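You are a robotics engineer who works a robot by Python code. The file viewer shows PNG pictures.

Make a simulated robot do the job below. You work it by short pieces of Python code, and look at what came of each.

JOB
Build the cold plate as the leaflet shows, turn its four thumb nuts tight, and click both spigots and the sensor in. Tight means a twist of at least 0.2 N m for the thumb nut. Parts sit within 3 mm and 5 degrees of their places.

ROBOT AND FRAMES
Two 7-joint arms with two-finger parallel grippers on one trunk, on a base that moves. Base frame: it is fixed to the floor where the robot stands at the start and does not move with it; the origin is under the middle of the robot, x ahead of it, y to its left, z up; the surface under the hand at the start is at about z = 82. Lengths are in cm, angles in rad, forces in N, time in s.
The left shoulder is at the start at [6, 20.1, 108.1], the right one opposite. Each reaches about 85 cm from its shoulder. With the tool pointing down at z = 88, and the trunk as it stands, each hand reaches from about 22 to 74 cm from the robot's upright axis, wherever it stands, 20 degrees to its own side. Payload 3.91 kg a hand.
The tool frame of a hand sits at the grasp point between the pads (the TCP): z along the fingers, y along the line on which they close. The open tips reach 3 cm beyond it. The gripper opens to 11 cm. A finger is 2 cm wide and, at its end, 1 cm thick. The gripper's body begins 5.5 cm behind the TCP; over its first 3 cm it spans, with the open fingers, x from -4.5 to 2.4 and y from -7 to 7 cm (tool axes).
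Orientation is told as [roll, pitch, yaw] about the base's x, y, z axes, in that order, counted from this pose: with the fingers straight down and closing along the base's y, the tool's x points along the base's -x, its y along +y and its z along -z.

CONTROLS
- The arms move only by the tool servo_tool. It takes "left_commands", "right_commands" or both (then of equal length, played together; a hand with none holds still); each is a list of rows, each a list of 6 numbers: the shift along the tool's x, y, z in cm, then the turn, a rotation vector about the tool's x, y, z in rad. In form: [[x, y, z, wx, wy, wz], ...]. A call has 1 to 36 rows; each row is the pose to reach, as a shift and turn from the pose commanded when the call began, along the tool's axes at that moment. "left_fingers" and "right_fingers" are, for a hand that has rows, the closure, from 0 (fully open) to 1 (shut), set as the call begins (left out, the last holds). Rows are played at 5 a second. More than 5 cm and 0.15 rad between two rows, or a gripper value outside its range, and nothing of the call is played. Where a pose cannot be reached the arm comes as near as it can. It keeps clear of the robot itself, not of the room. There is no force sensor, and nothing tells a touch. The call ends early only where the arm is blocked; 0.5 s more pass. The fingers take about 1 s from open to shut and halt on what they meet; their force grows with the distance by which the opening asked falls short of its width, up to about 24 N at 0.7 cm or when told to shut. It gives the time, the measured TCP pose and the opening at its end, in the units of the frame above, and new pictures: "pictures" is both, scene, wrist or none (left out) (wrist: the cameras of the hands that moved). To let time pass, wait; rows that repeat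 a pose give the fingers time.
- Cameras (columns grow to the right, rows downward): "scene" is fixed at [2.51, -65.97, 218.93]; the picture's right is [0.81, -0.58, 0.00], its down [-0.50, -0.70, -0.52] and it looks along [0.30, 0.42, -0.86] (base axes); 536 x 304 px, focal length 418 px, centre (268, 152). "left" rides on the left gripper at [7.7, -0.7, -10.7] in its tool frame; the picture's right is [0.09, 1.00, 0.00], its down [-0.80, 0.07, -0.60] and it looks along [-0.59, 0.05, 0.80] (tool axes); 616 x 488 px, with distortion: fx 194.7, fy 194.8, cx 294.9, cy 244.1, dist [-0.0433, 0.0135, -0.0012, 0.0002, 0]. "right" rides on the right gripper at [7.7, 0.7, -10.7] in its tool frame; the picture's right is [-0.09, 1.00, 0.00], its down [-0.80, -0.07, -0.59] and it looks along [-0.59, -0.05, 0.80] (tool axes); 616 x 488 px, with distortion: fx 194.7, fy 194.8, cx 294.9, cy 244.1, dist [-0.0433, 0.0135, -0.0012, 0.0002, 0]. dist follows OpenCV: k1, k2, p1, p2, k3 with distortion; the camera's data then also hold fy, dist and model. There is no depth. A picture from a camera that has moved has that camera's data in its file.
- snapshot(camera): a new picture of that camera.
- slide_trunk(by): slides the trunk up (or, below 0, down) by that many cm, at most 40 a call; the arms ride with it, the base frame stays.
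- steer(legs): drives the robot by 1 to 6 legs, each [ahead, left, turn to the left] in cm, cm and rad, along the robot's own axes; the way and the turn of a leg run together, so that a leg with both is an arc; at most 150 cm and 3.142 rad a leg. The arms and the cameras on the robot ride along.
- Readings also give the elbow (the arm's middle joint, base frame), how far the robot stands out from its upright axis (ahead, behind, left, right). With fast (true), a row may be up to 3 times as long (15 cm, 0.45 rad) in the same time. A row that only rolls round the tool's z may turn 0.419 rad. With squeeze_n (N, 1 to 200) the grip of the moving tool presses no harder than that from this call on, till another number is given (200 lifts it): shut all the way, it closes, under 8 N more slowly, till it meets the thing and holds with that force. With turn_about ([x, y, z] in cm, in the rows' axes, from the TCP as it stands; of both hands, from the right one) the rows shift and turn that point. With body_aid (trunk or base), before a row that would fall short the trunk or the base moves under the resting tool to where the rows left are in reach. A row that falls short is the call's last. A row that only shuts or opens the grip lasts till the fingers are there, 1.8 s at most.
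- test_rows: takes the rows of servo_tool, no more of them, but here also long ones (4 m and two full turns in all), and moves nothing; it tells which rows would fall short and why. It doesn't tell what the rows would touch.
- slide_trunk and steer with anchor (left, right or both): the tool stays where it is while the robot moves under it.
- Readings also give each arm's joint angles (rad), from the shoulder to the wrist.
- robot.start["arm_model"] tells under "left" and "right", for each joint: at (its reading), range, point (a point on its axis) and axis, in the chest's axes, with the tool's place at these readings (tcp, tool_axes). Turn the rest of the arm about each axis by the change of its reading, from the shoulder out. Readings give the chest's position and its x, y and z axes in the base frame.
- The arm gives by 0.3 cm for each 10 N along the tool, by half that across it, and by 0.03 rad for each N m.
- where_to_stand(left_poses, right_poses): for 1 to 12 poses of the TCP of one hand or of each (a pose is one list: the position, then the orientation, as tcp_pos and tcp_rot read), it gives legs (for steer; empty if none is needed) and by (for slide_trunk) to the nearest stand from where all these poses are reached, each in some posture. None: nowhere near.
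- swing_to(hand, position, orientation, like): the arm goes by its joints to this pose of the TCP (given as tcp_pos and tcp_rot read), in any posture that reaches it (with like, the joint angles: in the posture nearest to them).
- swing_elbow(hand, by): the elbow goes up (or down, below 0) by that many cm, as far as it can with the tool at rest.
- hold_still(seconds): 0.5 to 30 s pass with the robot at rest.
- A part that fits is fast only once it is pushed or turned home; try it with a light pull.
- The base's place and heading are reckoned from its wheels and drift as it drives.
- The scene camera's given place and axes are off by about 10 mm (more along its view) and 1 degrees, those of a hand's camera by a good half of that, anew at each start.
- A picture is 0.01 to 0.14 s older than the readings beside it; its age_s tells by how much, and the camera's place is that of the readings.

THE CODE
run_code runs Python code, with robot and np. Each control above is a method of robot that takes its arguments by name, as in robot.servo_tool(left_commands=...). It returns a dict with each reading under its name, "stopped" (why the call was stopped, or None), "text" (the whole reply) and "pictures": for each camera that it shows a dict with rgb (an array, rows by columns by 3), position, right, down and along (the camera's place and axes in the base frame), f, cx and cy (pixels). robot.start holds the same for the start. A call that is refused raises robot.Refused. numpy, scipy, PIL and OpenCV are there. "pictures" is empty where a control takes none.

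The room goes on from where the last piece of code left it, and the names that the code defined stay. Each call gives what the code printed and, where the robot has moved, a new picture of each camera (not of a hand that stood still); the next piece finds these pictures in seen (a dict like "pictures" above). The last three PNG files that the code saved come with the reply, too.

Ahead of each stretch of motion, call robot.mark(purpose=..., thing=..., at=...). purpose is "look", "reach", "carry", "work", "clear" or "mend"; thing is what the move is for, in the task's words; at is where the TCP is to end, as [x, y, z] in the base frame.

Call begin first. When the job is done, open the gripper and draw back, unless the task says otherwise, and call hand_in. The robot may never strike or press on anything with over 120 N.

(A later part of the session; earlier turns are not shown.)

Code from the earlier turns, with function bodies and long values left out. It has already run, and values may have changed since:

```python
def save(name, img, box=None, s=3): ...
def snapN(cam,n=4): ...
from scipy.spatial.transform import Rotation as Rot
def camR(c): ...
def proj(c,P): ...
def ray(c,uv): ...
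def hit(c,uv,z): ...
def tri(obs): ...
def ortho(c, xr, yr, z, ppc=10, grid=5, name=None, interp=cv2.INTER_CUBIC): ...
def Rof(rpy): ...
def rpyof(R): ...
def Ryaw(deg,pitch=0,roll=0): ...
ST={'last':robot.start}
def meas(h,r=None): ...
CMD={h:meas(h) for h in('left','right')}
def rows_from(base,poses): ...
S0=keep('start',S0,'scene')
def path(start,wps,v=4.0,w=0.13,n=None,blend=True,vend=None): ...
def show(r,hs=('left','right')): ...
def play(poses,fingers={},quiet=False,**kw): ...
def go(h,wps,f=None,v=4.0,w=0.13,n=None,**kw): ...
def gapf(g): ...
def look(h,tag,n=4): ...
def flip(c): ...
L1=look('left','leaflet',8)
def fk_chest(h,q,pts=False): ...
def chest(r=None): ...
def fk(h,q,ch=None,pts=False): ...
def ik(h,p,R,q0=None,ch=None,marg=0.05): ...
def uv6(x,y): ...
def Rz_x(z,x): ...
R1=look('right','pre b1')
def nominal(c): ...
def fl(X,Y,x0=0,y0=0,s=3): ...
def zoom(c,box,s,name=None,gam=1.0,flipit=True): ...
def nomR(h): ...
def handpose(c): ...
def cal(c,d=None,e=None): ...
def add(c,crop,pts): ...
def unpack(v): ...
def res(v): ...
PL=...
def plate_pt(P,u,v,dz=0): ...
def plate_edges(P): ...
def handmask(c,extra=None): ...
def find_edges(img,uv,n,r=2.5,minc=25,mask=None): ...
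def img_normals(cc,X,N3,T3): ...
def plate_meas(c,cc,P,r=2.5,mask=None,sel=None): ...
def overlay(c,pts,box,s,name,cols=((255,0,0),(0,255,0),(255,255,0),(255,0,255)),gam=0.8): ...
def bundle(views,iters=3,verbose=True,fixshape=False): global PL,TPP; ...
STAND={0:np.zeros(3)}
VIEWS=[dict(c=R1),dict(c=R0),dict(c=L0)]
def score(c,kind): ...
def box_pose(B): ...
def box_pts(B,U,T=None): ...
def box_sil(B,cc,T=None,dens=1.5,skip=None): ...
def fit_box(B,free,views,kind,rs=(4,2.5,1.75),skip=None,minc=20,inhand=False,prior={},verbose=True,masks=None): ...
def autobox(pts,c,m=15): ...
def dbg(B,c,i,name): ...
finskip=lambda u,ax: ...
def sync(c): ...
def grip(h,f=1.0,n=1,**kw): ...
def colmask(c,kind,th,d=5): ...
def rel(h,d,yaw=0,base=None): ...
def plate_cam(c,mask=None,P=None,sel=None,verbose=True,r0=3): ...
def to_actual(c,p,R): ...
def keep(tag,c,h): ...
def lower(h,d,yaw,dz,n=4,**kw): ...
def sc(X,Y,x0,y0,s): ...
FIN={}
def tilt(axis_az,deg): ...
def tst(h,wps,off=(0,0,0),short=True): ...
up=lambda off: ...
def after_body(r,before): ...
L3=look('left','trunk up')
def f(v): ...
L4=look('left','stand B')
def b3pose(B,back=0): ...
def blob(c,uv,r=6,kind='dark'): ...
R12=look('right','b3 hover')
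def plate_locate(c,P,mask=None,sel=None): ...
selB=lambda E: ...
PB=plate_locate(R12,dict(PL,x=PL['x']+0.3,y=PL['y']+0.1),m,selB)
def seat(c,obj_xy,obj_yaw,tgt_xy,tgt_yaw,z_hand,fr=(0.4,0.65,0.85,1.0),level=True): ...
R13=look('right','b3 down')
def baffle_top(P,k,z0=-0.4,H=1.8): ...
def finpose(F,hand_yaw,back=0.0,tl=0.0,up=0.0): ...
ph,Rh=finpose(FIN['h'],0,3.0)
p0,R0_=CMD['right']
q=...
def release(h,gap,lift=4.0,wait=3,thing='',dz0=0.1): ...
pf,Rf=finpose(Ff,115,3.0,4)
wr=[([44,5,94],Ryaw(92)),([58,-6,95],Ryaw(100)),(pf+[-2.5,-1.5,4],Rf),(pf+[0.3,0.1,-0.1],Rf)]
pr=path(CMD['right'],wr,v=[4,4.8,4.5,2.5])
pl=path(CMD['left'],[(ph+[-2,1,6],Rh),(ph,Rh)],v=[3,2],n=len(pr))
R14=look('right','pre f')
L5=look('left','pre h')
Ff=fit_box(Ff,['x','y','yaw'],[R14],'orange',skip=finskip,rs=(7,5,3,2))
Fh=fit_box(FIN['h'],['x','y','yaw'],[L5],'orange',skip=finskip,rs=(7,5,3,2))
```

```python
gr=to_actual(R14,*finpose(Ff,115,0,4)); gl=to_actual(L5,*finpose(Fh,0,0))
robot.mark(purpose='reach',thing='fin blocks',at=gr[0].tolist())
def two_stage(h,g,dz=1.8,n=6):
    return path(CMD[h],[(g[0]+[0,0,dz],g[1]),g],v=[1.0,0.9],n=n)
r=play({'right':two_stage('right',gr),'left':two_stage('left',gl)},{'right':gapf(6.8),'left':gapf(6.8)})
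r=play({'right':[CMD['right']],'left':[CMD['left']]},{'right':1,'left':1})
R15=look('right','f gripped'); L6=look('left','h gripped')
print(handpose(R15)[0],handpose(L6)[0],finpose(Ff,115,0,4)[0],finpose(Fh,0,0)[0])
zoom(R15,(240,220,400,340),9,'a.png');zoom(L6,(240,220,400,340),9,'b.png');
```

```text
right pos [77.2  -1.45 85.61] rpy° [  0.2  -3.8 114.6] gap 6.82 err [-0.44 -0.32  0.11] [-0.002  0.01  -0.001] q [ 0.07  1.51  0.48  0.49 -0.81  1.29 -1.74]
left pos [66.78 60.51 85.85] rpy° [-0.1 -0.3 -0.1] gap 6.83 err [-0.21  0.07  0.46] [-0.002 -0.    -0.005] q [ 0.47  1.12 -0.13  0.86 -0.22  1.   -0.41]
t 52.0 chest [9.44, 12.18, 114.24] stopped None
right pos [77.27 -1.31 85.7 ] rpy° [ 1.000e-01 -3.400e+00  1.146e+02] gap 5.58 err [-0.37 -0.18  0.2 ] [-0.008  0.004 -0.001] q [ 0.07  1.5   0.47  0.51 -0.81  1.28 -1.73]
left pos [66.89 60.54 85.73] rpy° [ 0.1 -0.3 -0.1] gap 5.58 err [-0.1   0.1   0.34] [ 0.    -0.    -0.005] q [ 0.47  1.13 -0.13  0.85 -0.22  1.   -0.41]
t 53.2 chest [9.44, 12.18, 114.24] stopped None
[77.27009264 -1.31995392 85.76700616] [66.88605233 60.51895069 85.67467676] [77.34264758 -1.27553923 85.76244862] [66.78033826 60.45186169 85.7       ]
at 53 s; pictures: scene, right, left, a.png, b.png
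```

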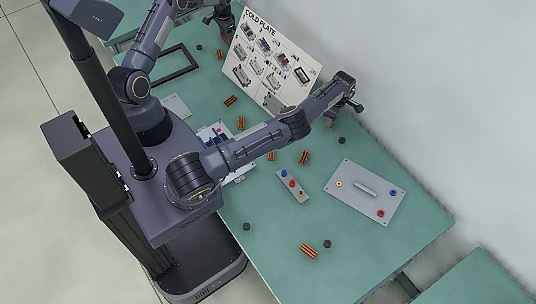

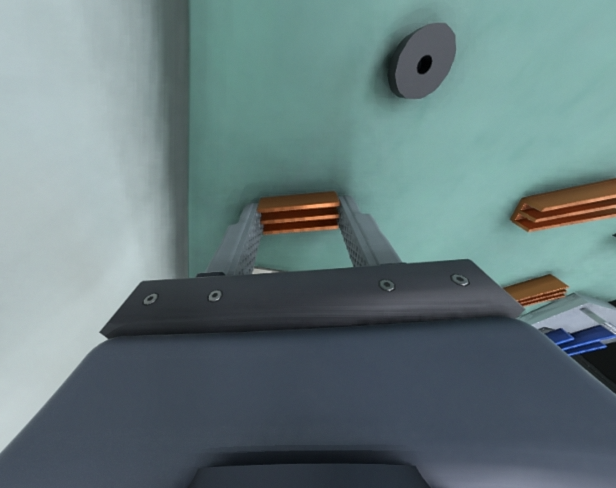

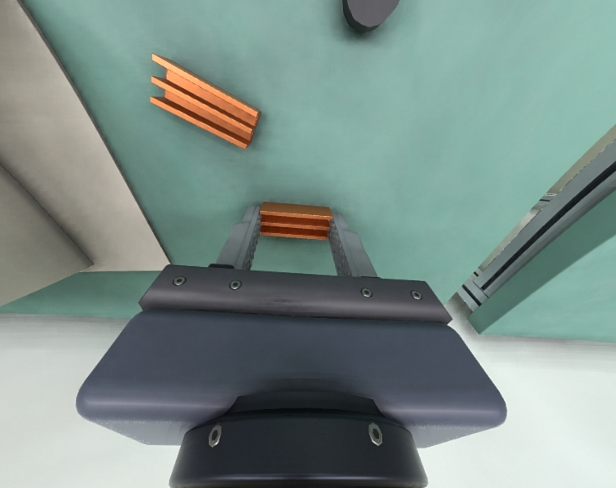

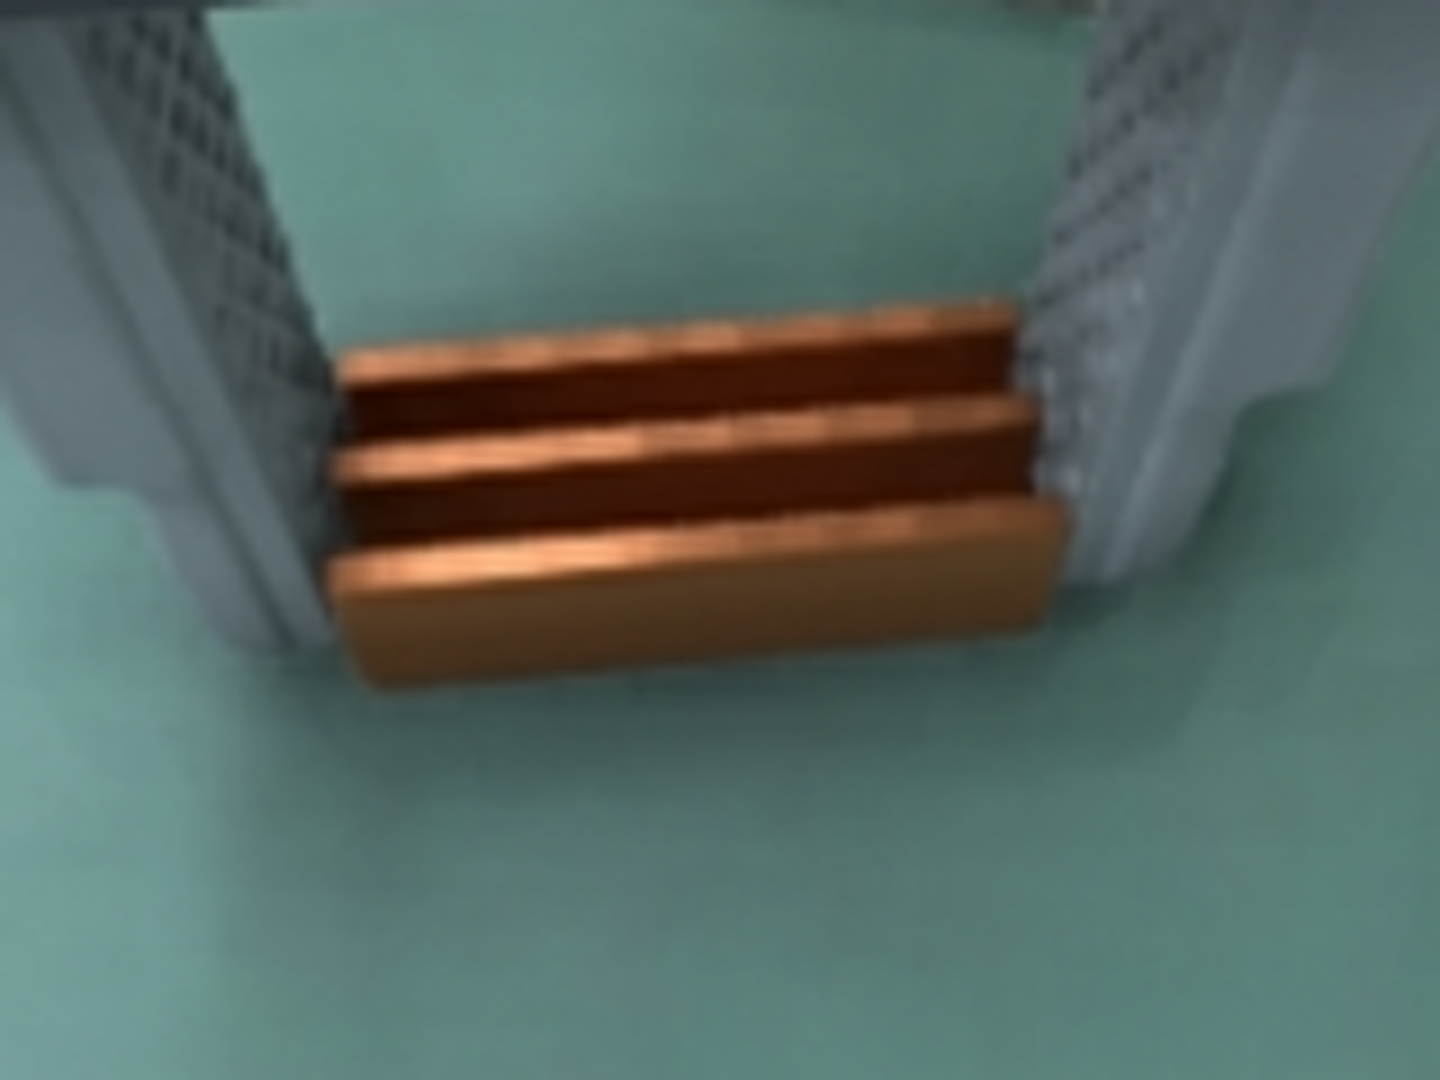

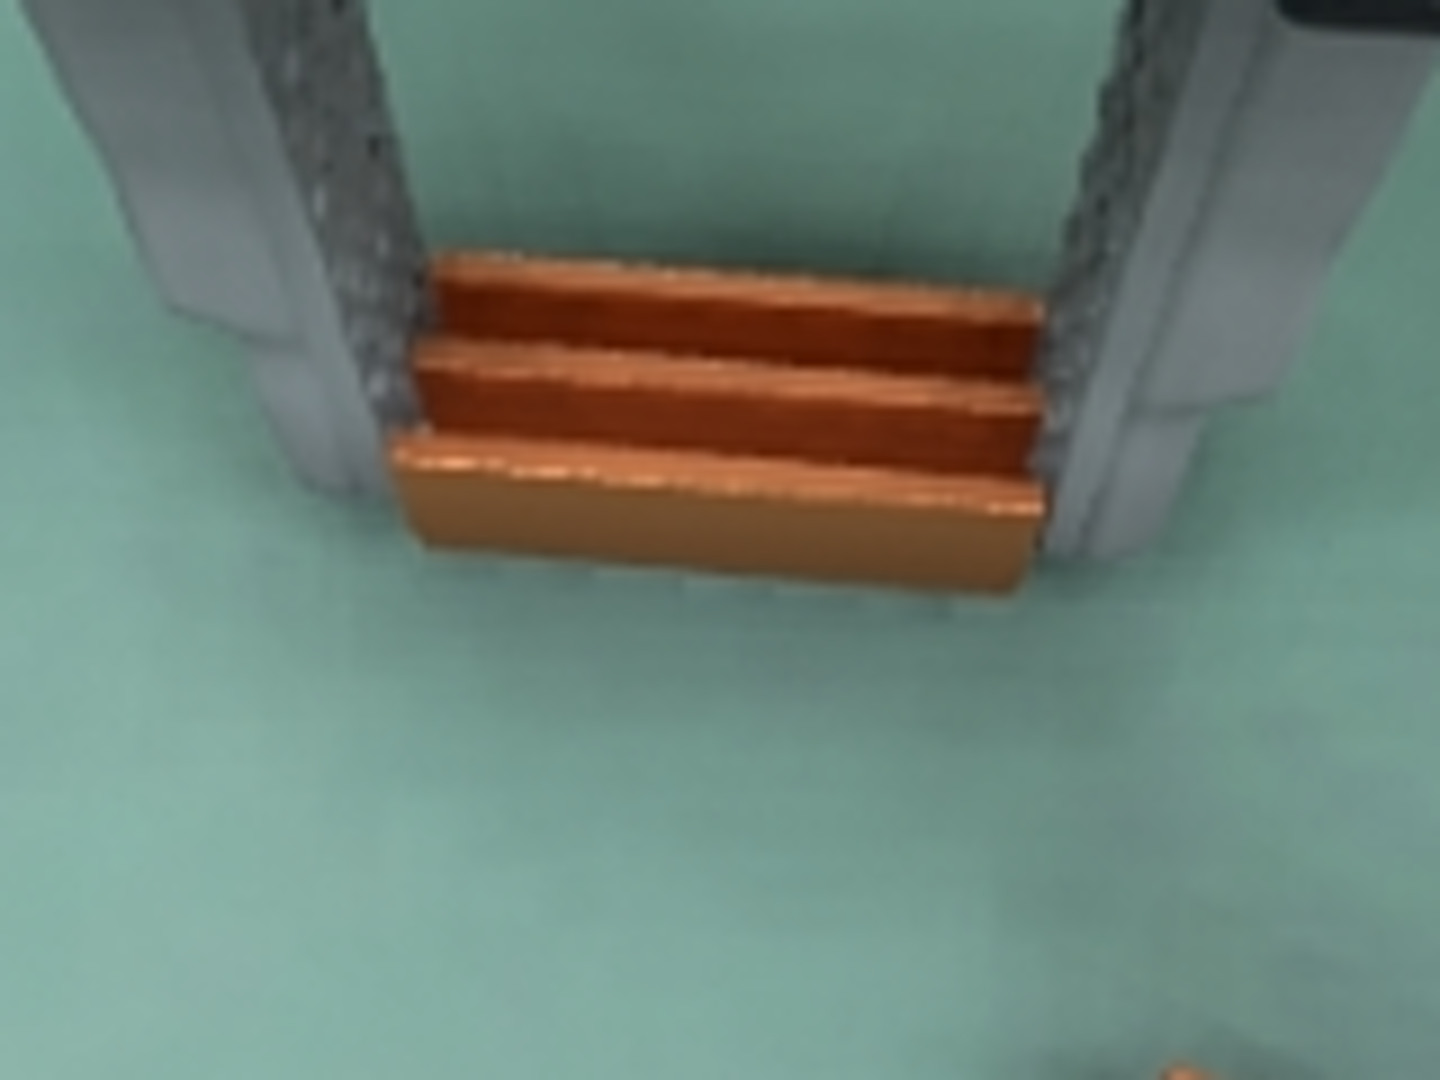

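```python
_hm=handmask
def handmask(c,extra=None):
    return np.ones((488,616),np.uint8) if c.get('nomask') else _hm(c)
def fin_in_hand(c,F,zs=0.06,verbose=True):
    """fin still standing on the bench; returns its pose in the hand frame"""
    c2=dict(c,nomask=True); p,R=handpose(c); tip=p+3.65*R[:,2]
    B=dict(F,L=5.6,W=2.2,H=1.74,z=82.05,x=tip[0],y=tip[1]); y=rpyof(R)[2]-np.pi/2; B['yaw']=y
    B=fit_box(B,['x','y','yaw'],[c2],'orange',skip=finskip,rs=(4,2.5,2),verbose=verbose)
    B2_=fit_box(B,['x','y','z','yaw','H'],[c2],'orange',skip=finskip,rs=(2,),verbose=verbose)
    po,Ro=box_pose(B); T=(R.T@(po-p),R.T@Ro)
    if verbose: print('in hand',np.round(T[0],3),'yaw diff',round(np.degrees(B['yaw']-y),2))
    return T,B
Tf,B_=fin_in_hand(R15,Ff); overlay(R15,B_['_dbg'][0],(240,220,400,340),8,'a.png')
Th,B_=fin_in_hand(L6,Fh); overlay(L6,B_['_dbg'][0],(240,220,400,340),8,'b.png')
```

```text
{'x': 77.18, 'y': -1.18, 'yaw': np.float64(24.61)} sd [0.011 0.008 0.005] n [21] rms px 0.12
{'x': 77.194, 'y': -1.205, 'z': 82.123, 'yaw': np.float64(24.62), 'H': 1.699} sd [0.015 0.022 0.054 0.005 0.029] n [21] rms px 0.07
in hand [0.069 0.023 3.72 ] yaw diff -0.06
{'x': 66.886, 'y': 60.533, 'yaw': np.float64(-90.32)} sd [0.007 0.014 0.005] n [22] rms px 0.14
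{'x': 66.841, 'y': 60.529, 'z': 82.165, 'yaw': np.float64(-90.4), 'H': 1.685} sd [0.028 0.011 0.063 0.005 0.032] n [22] rms px 0.06
in hand [0.025 0.012 3.625] yaw diff -0.2
at 53 s; pictures: a.png, b.png
```

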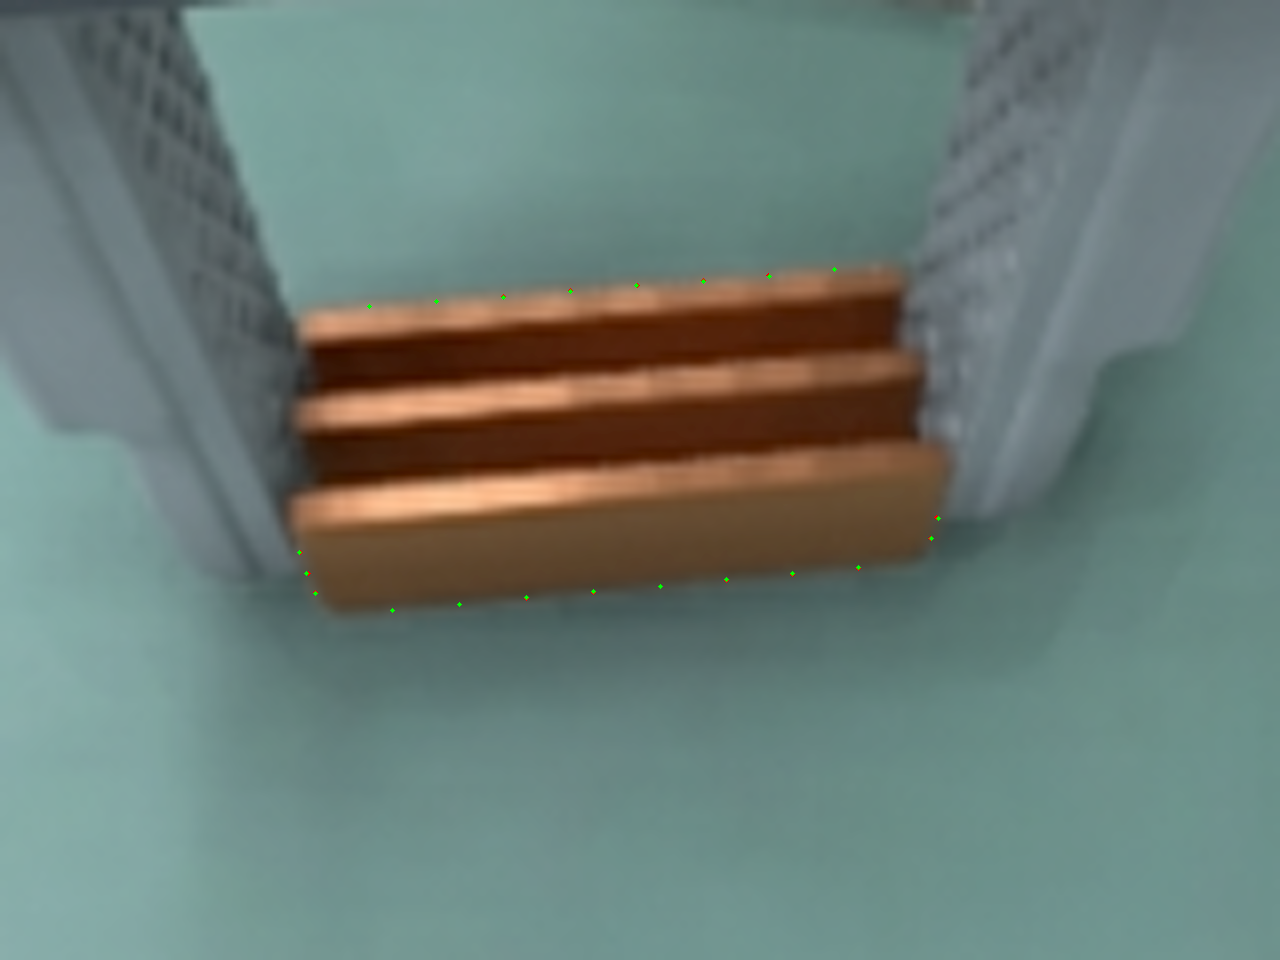

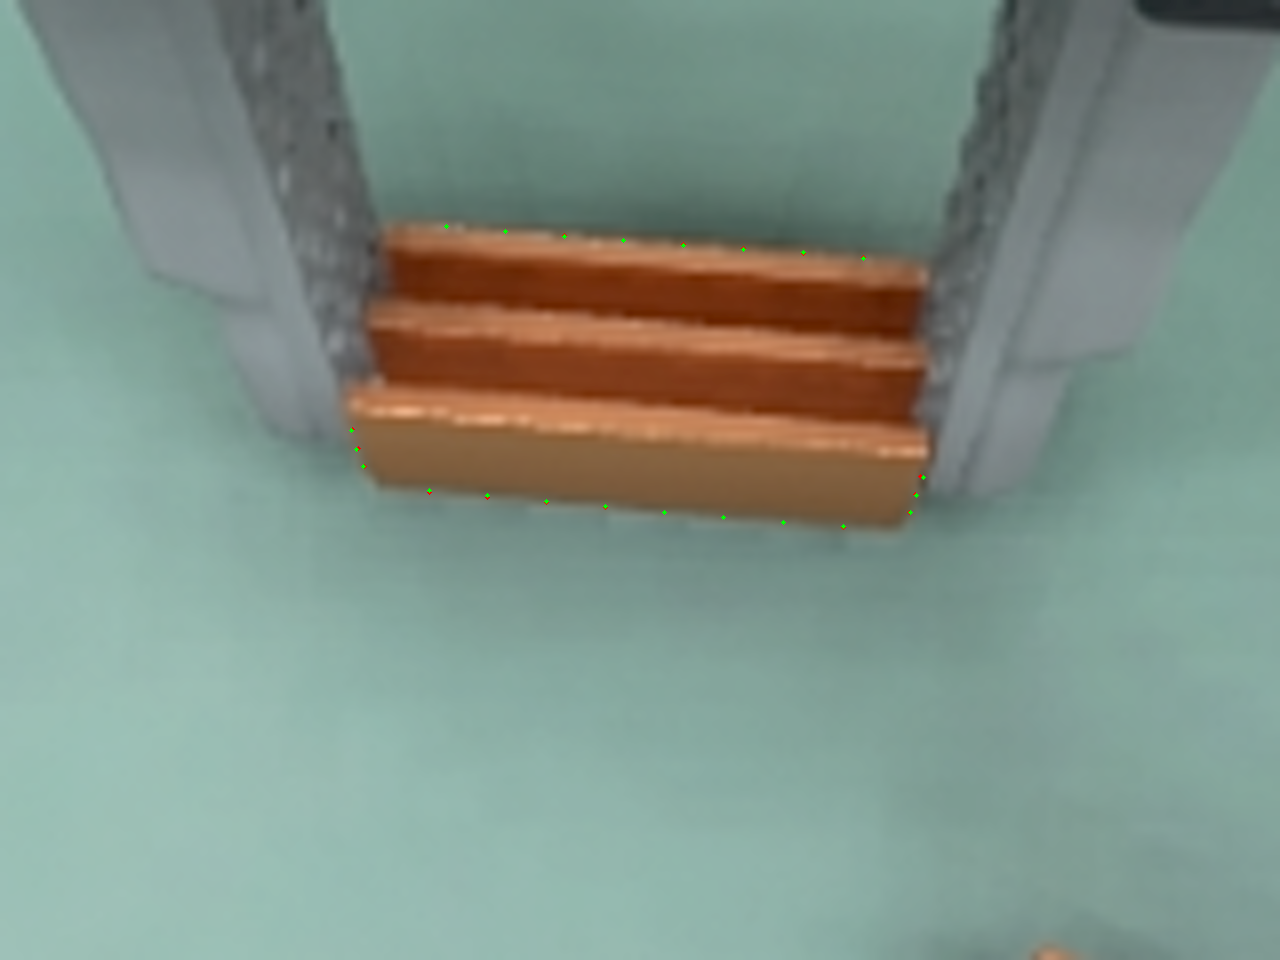

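```python
def hand_for(T,po,yaw_obj,hand_yaw):
    """hand pose that puts the held thing (pose T in the hand) upright at po"""
    best=None
    for k in(0,1):
        Ro=Rot.from_euler('z',yaw_obj+k*np.pi).as_matrix(); R=Ro@T[1].T
        d=abs((np.degrees(rpyof(R)[2])-hand_yaw+180)%360-180)
        if best is None or d<best[0]: best=(d,R)
    R=best[1]; return np.array(po,float)-R@T[0],R
def pocket(P,col,lane,dz=0): return plate_pt(P,col*P['cu'],lane*P['lp'],dz)
pt,Rt=hand_for(Tf,pocket(PB,-1,1.5,1.9),np.pi/2+PB['yaw'],180)
pt=pt+[0.2,0.15,-0.45]
robot.mark(purpose='carry',thing='fin block to the far right pocket',at=(pt-[0,0,1.9]).tolist())
g,Rg=CMD['right']; gl,Rl=CMD['left']
wr=[(g+[0,0,3],Rg),([72,-5,94],Rg),([56,-5,94],tilt(140,4)@Ryaw(140)),(pt+[3,-1.5,4.5],Rt),(pt+[0,0,2],Rt),(pt,Rt)]
pr=path(CMD['right'],wr,v=[2,4,4.8,4.8,3,1.5])
pl=path(CMD['left'],[(gl+[0,0,3],Rl),([62,61,93],Rl),([50,55,94],Rl),([45,38,94],Rl)],v=[2,3,4,4],n=len(pr))
print(len(pr),robot.test_rows(right_commands=rows_from(CMD['right'],pr),left_commands=rows_from(CMD['left'],pl))['text'])
r=play({'right':pr,'left':pl})
R16=look('right','f hover'); L7=look('left','h wait')
def pmask(c): return colmask(c,'blue',22,5)&colmask(c,'orange',15,5)
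hp=plate_cam(R16,pmask(R16),PB,selB,r0=5)
print('fin bottom',hp[0]+hp[1]@Tf[0],'target',pocket(PB,-1,1.5))
E=plate_edges(PB)
overlay(R16,[proj(cal(R16,None,R16['e']),plate_pt(PB,E[:,0],E[:,1]))],(100,190,560,400),4,'a.png')
overlay(L7,[proj(cal(L7),plate_pt(PB,E[:,0],E[:,1]))],(300,250,616,488),4,'b.png')
```

```text
17 every row is in reach
right pos [38.29  7.01 88.77] rpy° [ 1.000e-01 -4.000e+00  1.797e+02] gap 5.58 err [-0.35 -0.21  0.18] [-0.001  0.006 -0.001] q [ 0.03  1.    0.55  2.22 -1.34  0.78 -1.44]
left pos [44.95 38.22 94.28] rpy° [-0.1 -0.1  0. ] gap 5.58 err [-0.05  0.22  0.28] [-0.003  0.004 -0.003] q [-0.09  0.49 -0.32  2.18 -0.44  0.46  0.2 ]
t 57.8 chest [9.27, 12.15, 114.27] stopped None
plate fit n 50 rms px 0.12 hand [38.254  6.891 88.957] [ -0.    -3.97 179.72] raw [38.45  6.91 89.  ]
fin bottom [38.06538636  6.86848434 85.24129506] target [38.27177387  7.04716904 83.42557276]
at 58 s; pictures: scene, right, left, a.png, b.png
```

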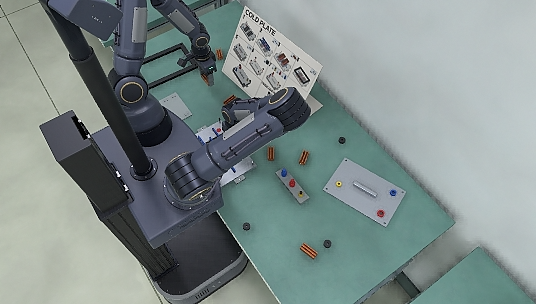

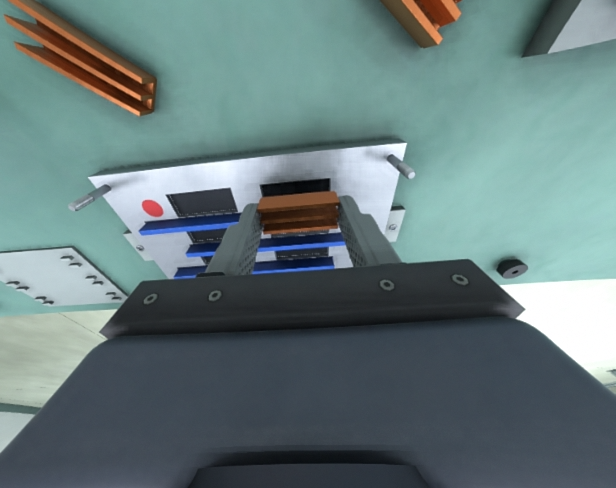

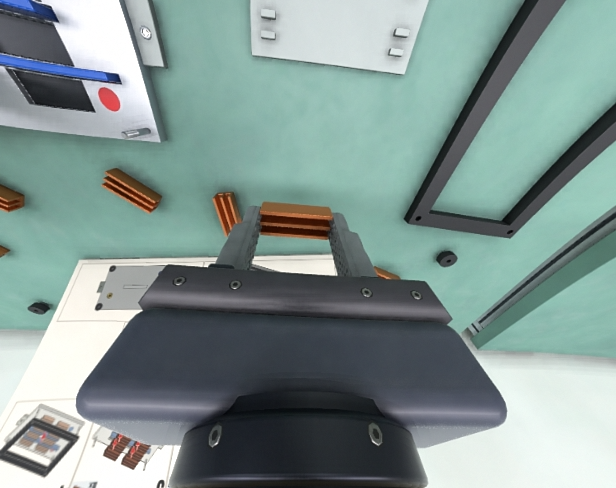

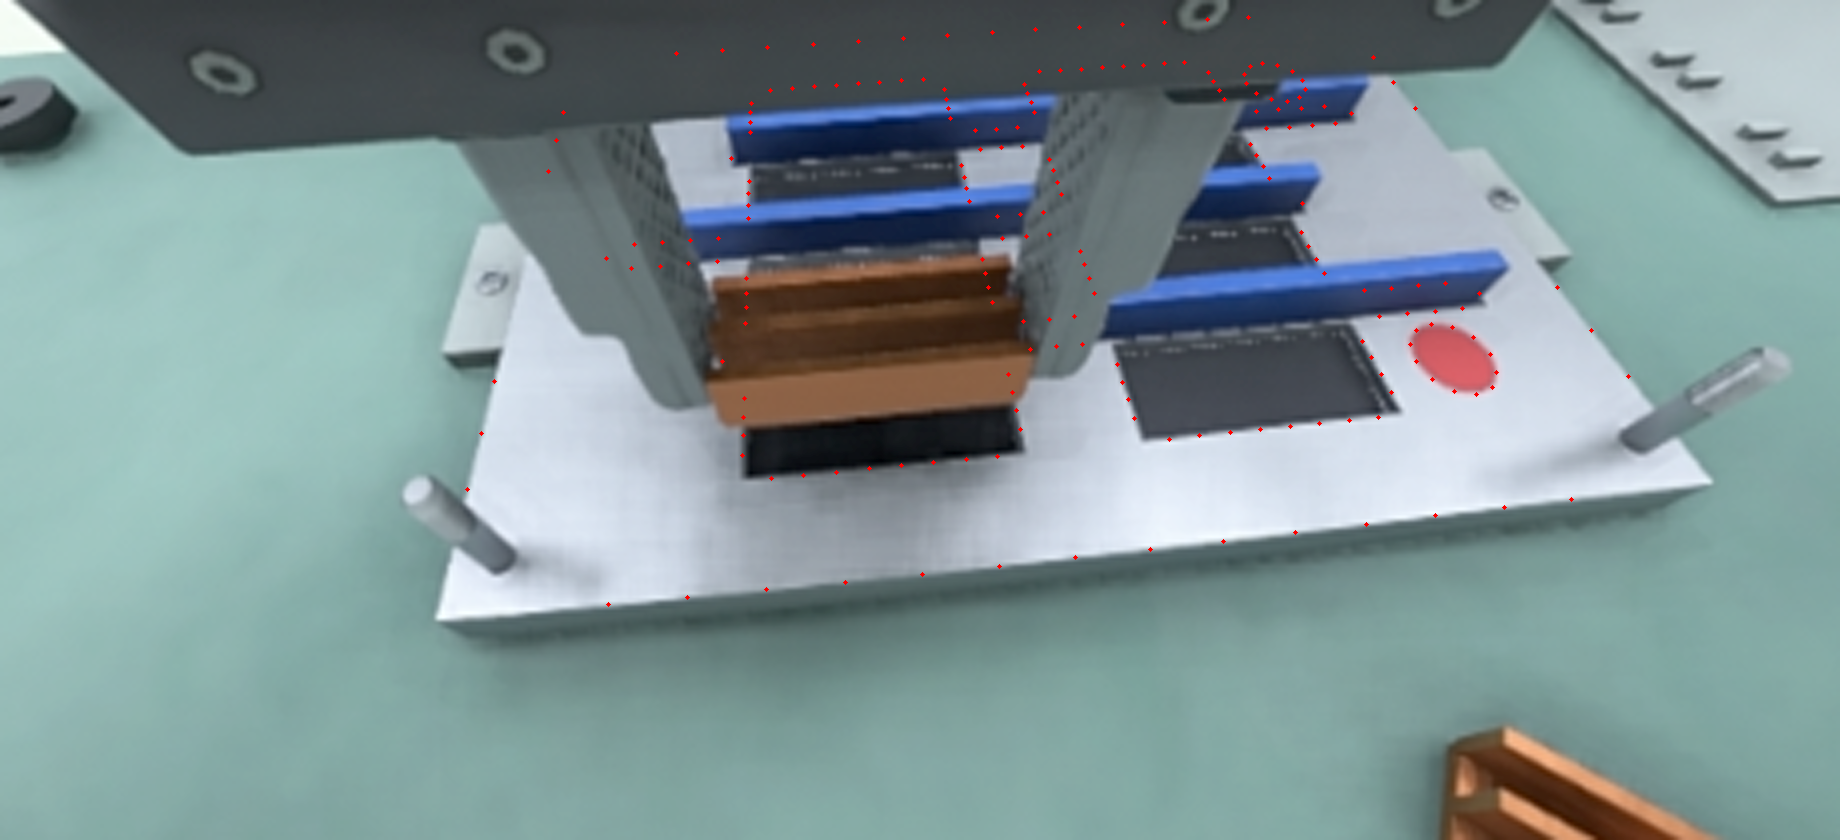

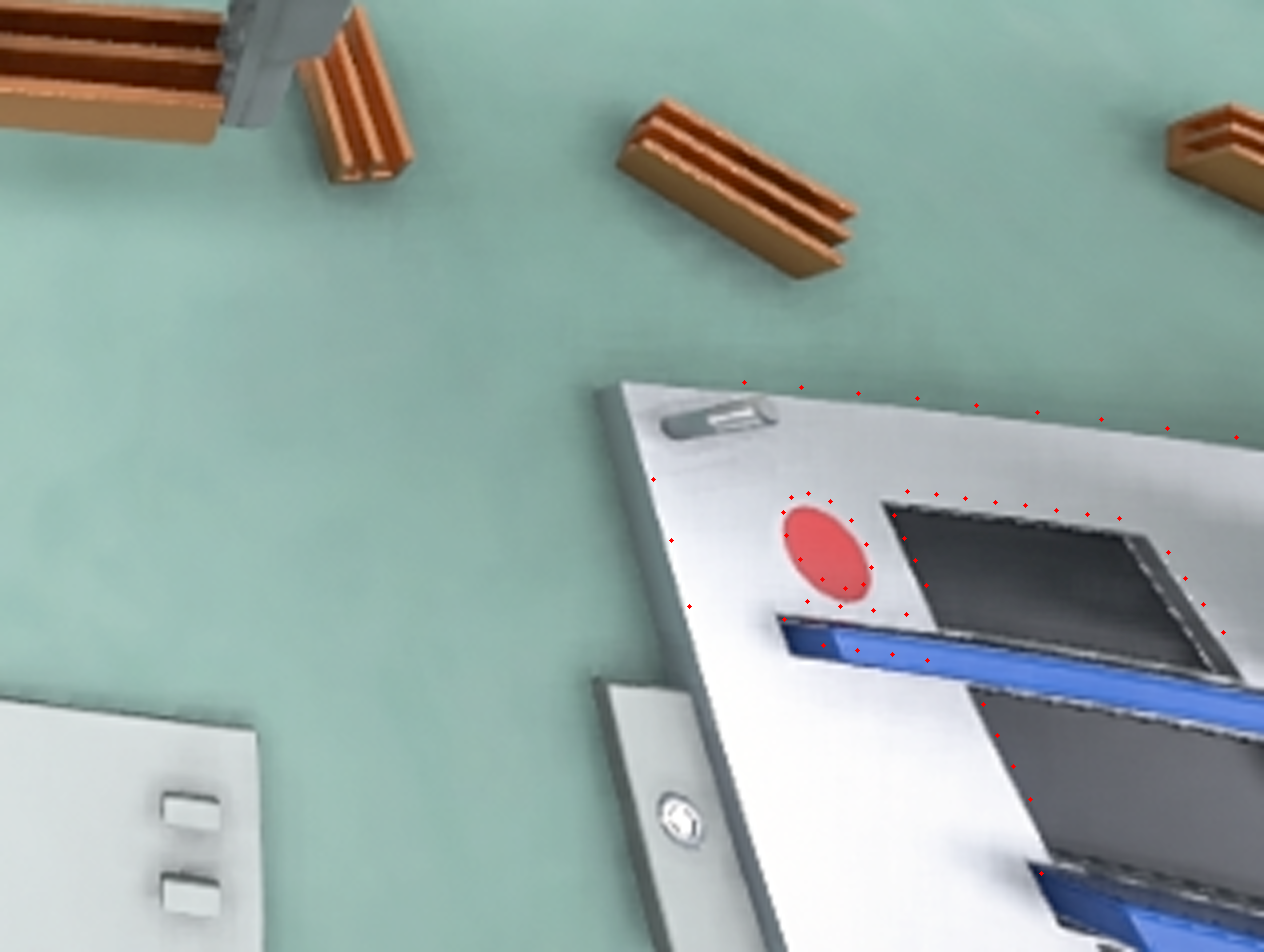

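```python
STAND['B']=np.array([PB['x']-PL['x']+0.05,PB['y']-PL['y'],PB['yaw']-PL['yaw']])
def PS(s): d=STAND[s]; return dict(PL,x=PL['x']+d[0],y=PL['y']+d[1],yaw=PL['yaw']+d[2])
Ptmp=plate_locate(L7,PB,pmask(L7),selB)
for c in(R12,R13,R16,L7): VIEWS.append(dict(c=c,mask=pmask(c),sel=selB,stand='B'))
VIEWS.append(dict(c=L3,mask=pmask(L3),sel=selB))
bundle(VIEWS,iters=4)
for v in VIEWS: v['c']['e']=v['e'][:6]
PB=PS('B')
Tf,_=fin_in_hand(R15,Ff); Th,_=fin_in_hand(L6,Fh)
def check_hold(c,T,name=None):
    c2=dict(c,nomask=True,e=None); p,R=handpose(c); po=p+R@T[0]; e=Rot.from_matrix(R@T[1]).as_euler('xyz')
    B=dict(L=5.6,W=2.2,H=1.72,x=po[0],y=po[1],z=po[2],roll=e[0],pitch=e[1],yaw=e[2])
    B2_=fit_box(B,['x','y','roll'],[c2],'orange',skip=finskip,rs=(2.5,2),verbose=False,prior=dict(roll=0.1))
    print('shift in grip',np.round(R.T@(box_pose(B2_)[0]-po),3),'roll°',round(np.degrees(B2_['roll']-B['roll']),2))
    if name: overlay(c,B2_['_dbg'][0],(240,220,400,340),8,name)
check_hold(R15,Tf); check_hold(R16,Tf,'a.png'); check_hold(L7,Th)
hp=plate_cam(R16,pmask(R16),PB,selB,r0=4)
print('fin bottom',hp[0]+hp[1]@Tf[0],'target',pocket(PB,-1,1.5))
```

```text
plate [ 3.32476e+01  1.13553e+01 -5.00000e-04] n 32 rms 0.24
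left [-0.1531  0.1742 -0.6966 -0.0023  0.0107 -0.0017]
right [-0.3177  0.3977  1.1524 -0.0073  0.0034  0.0032]
sd [0.0433 0.0542 0.0875 0.0024 0.0019 0.0012 0.0179 0.0362 0.0594 0.0007
 0.001  0.0011]
tip [0.956 0.069 3.004]
{'x': 33.324, 'y': 11.208, 'yaw': 0.0017, 'z': 83.201, 'Lh': 12.514, 'Wh': 8.103, 'cu': 4.108, 'pl': 2.884, 'lp': 3.207, 'pw': 1.171, 'gw': 0.369, 'gl': 8.984, 'go': 1.506, 'du': 8.84, 'dr': 0.897}
sd [0.0232 0.0263 0.0013 0.0696]
pre b1 right 188 rms 0.33 [ 0.022 -0.051 -0.009  0.002  0.    -0.    -0.212]
start right 208 rms 0.35 [ 0.038  0.028  0.031 -0.001  0.    -0.    -0.192]
start left 208 rms 0.37 [ 0.041  0.014 -0.023  0.     0.001  0.001 -0.166]
b1 hover right 112 rms 0.44 [ 0.017 -0.105 -0.049  0.001 -0.     0.    -0.202]
b1 down right 105 rms 0.38 [ 0.039 -0.033  0.063  0.     0.001 -0.001 -0.165]
b2 hover right 80 rms 0.36 [-0.004 -0.033  0.01   0.    -0.     0.    -0.141]
b2 down right 74 rms 0.39 [-0.06   0.019  0.023  0.    -0.001  0.001 -0.156]
b3 hover right 86 rms 0.33 [-0.051  0.028 -0.134 -0.     0.    -0.001 -0.186]
b3 down right 78 rms 0.32 [ 0.018  0.074 -0.005 -0.001  0.     0.    -0.128]
f hover right 50 rms 0.29 [-0.003  0.011  0.078 -0.     0.     0.    -0.194]
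h wait left 32 rms 0.37 [-0.007  0.03   0.002 -0.    -0.    -0.    -0.367]
trunk up left 19 rms 0.17 [ 0.     0.007  0.007 -0.     0.    -0.    -0.082]
stands [[ 0.137 -0.012  0.   ]]
{'x': 77.187, 'y': -1.162, 'yaw': np.float64(25.0)} sd [0.014 0.01  0.006] n [22] rms px 0.31
{'x': 77.164, 'y': -1.113, 'z': 81.964, 'yaw': np.float64(24.86), 'H': 1.699} sd [0.012 0.02  0.048 0.005 0.028] n [22] rms px 0.06
in hand [0.056 0.009 3.721] yaw diff 0.33
{'x': 66.901, 'y': 60.537, 'yaw': np.float64(-90.18)} sd [0.009 0.011 0.006] n [22] rms px 0.17
{'x': 66.91, 'y': 60.538, 'z': 82.061, 'yaw': np.float64(-90.15), 'H': 1.684} sd [0.028 0.012 0.064 0.005 0.033] n [22] rms px 0.06
in hand [0.011 0.016 3.625] yaw diff -0.06
shift in grip [-0.048 -0.01   0.003] roll° 3.95
shift in grip [ 0.034 -0.007 -0.002] roll° -1.05
shift in grip [-0.028  0.003  0.   ] roll° 2.17
plate fit n 50 rms px 0.08 hand [38.373  6.924 88.927] [-5.0000e-02 -3.9400e+00  1.7979e+02] raw [38.45  6.91 89.  ]
fin bottom [38.17346204  6.91924993 85.21129135] target [38.27995875  7.09814971 83.20119246]
at 58 s; pictures: a.png
```

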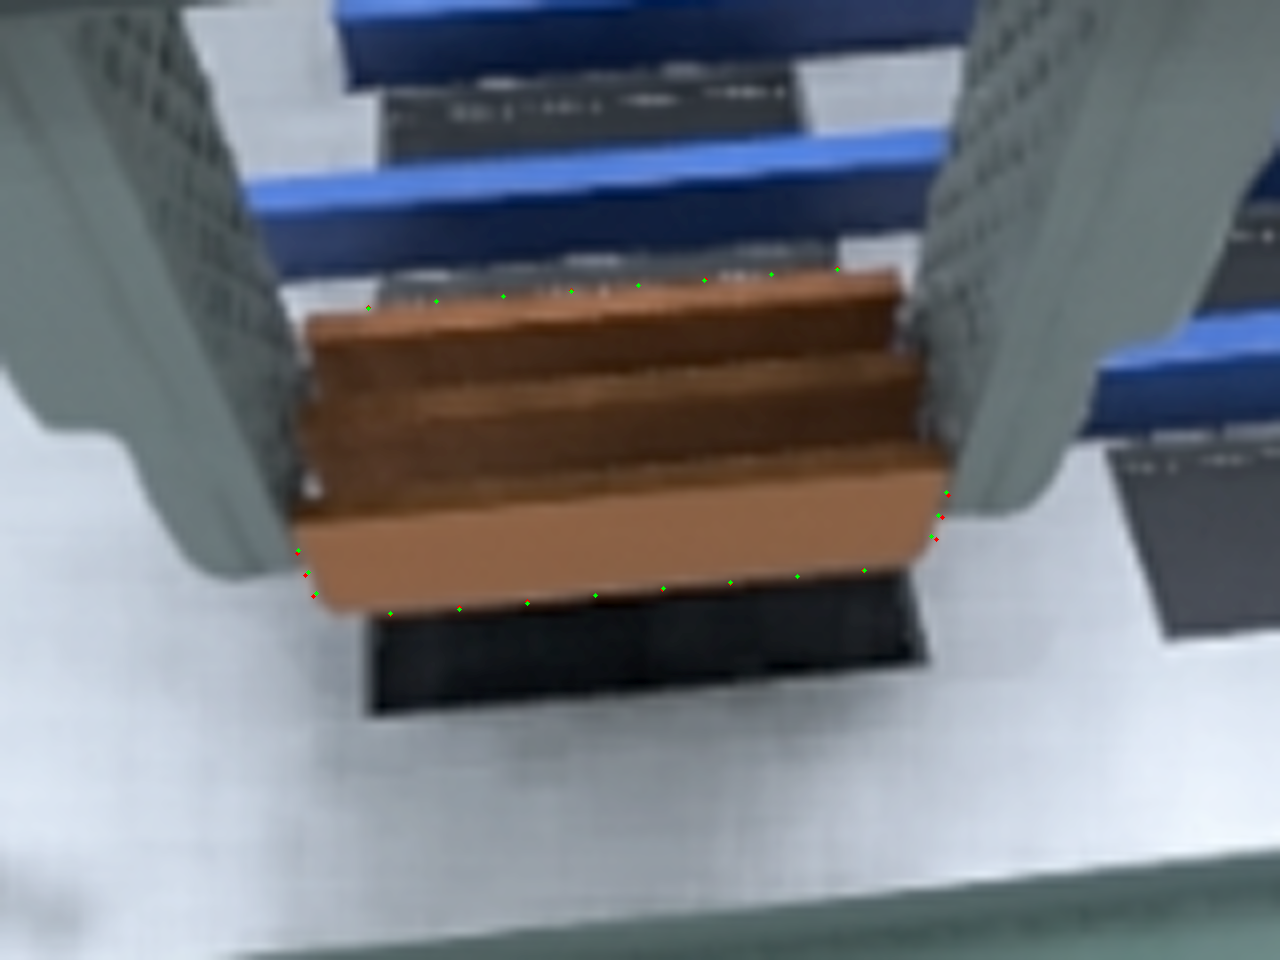

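```python
def corner_col(P,u,v): return np.array([plate_pt(P,u*P['Lh'],v*P['Wh'],-d) for d in(0,1.0,1.2,1.4,1.6)])
for c,P,(u,v),nm in((L7,PB,(1,1),'a.png'),(R16,PB,(1,1),'b.png'),(R1,PL,(-1,-1),'c.png')):
    q=proj(cal(c,None,c['e']),corner_col(P,u,v)); b,s=autobox([q],c,20); overlay(c,[q],b,16,nm)
```

```text
at 58 s; pictures: a.png, b.png, c.png
```

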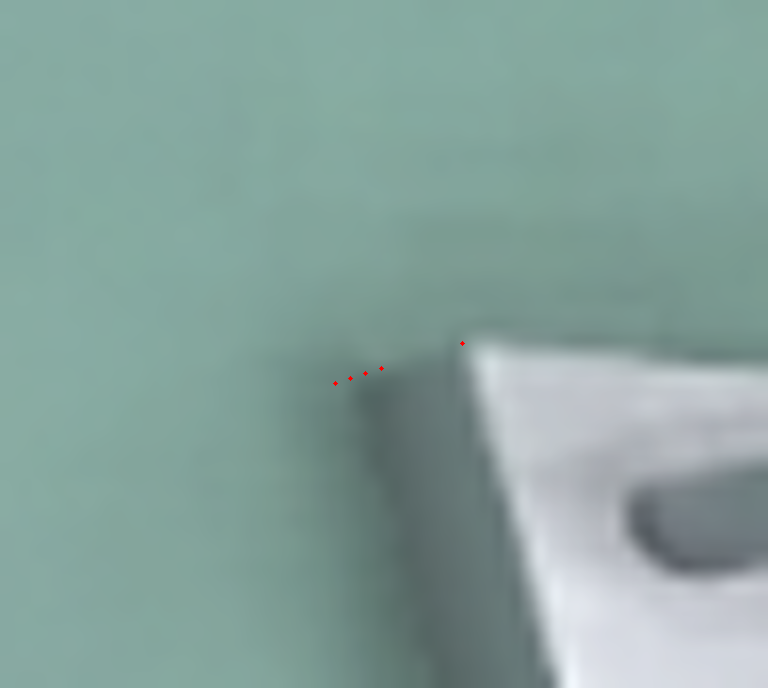

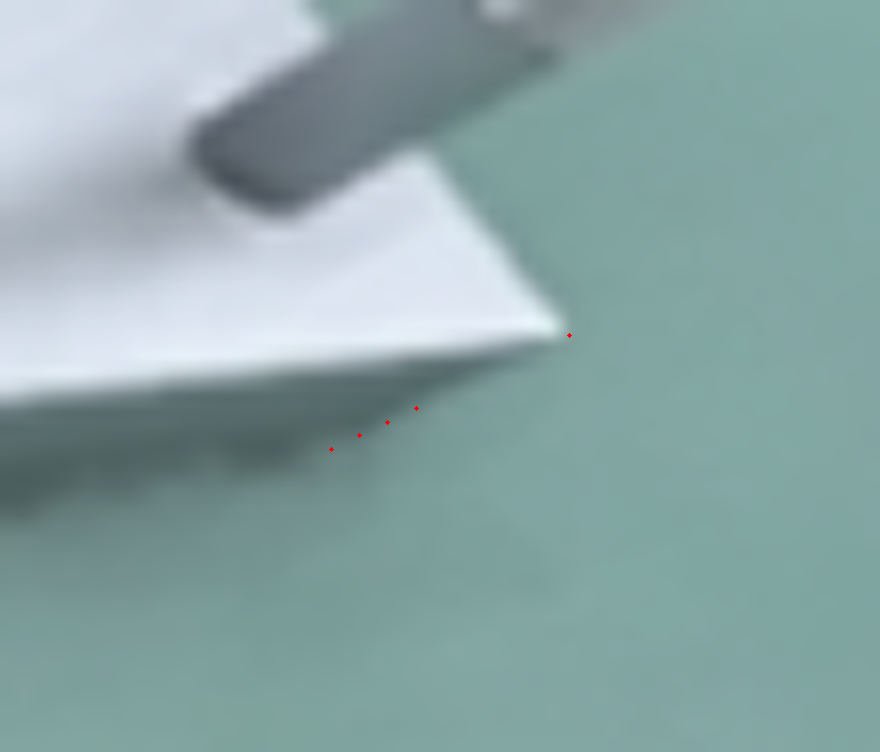

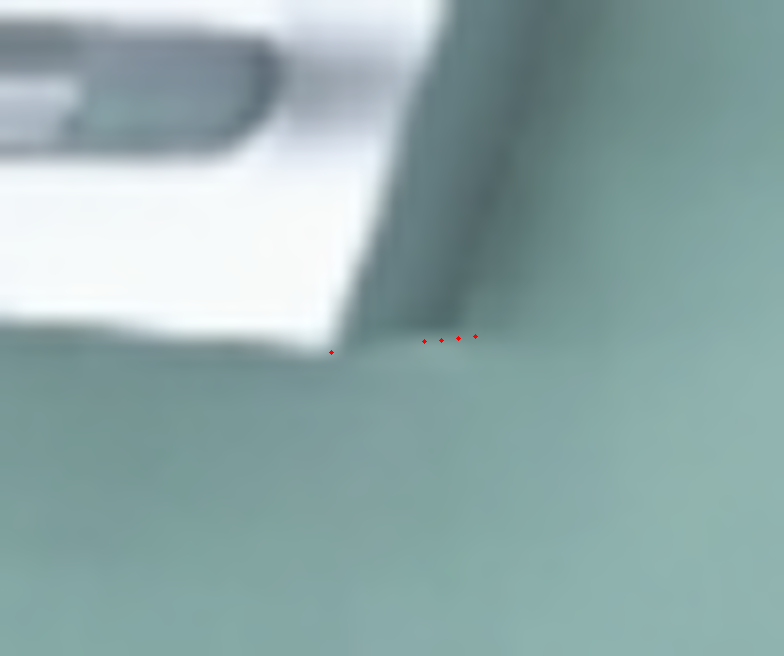

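```python
ZT=PL['z']-1.4
FD=dict(L=5.63,W=2.2,H=1.7)
def fin_in_hand(c,F=None,verbose=True):
    c2=dict(c,nomask=True,e=None); p,R=handpose(c); tip=p+(p[2]-ZT)/abs(R[2,2])*R[:,2]
    y=rpyof(R)[2]-np.pi/2; B=dict(FD,z=ZT,x=tip[0],y=tip[1],yaw=y)
    B=fit_box(B,['x','y'],[c2],'orange',skip=finskip,rs=(4,2.5,2),verbose=False)
    B=fit_box(B,['x','y','z'],[c2],'orange',skip=finskip,rs=(2,),verbose=False,prior=dict(z=0.07))
    po,Ro=box_pose(B); T=(R.T@(po-p),R.T@Ro)
    if verbose: print('in hand',np.round(T[0],3),'z fit',round(B['z']-ZT,2))
    return T,B
Tf,_=fin_in_hand(R15); Th,_=fin_in_hand(L6)
def place_rows(c,T,P,col,lane,press=0.1,off=(0,0)):
    hp,hR=c['hp']; ob=hp+hR@T[0]; tg=pocket(P,col,lane,-0.4-press)+[off[0],off[1],0]
    print('block',np.round(ob,3),'target',np.round(tg,3))
    yw=np.degrees(rpyof(hR)[2]); h=ob[2]-tg[2]; out=[]
    for k in(0.1,0.35,0.6,0.78,0.9,1.0):
        out.append(to_actual(c,*hand_for(T,tg+[0,0,h*(1-k)],np.pi/2+P['yaw'],yw)))
    return out
def seated(c,T,P,col,lane):
    hp,hR=plate_cam(c,pmask(c),P,selB); d=hp+hR@T[0]-pocket(P,col,lane,-0.4)
    print('block minus seat',np.round(d,3)); return d
r=play({'right':place_rows(R16,Tf,PB,-1,1.5)})
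R17=look('right','f down'); seated(R17,Tf,PB,-1,1.5); check_hold(R17,Tf)
zoom(R17,(240,220,400,340),8,'a.png',0.8);
```

```text
in hand [-0.021  0.009  3.863] z fit 0.11
in hand [-0.041  0.023  3.699] z fit 0.17
block [38.087  6.921 85.075] target [38.28   7.098 82.701]
right pos [38.39  7.25 86.68] rpy° [ 1.000e-01 -3.900e+00 -1.798e+02] gap 5.58 err [-0.42 -0.15  0.46] [-0.001  0.011  0.001] q [ 0.01  1.07  0.5   2.2  -1.42  0.76 -1.4 ]
t 59.4 chest [9.23, 12.13, 114.29] stopped None
plate fit n 37 rms px 0.07 hand [38.548  7.159 86.676] [ 1.0000e-01 -3.8600e+00 -1.7976e+02] raw [38.51  7.24 86.74]
block minus seat [-0.012  0.044  0.022]
shift in grip [-0.1   -0.005  0.007] roll° 2.33
at 59 s; pictures: scene, right, a.png
```

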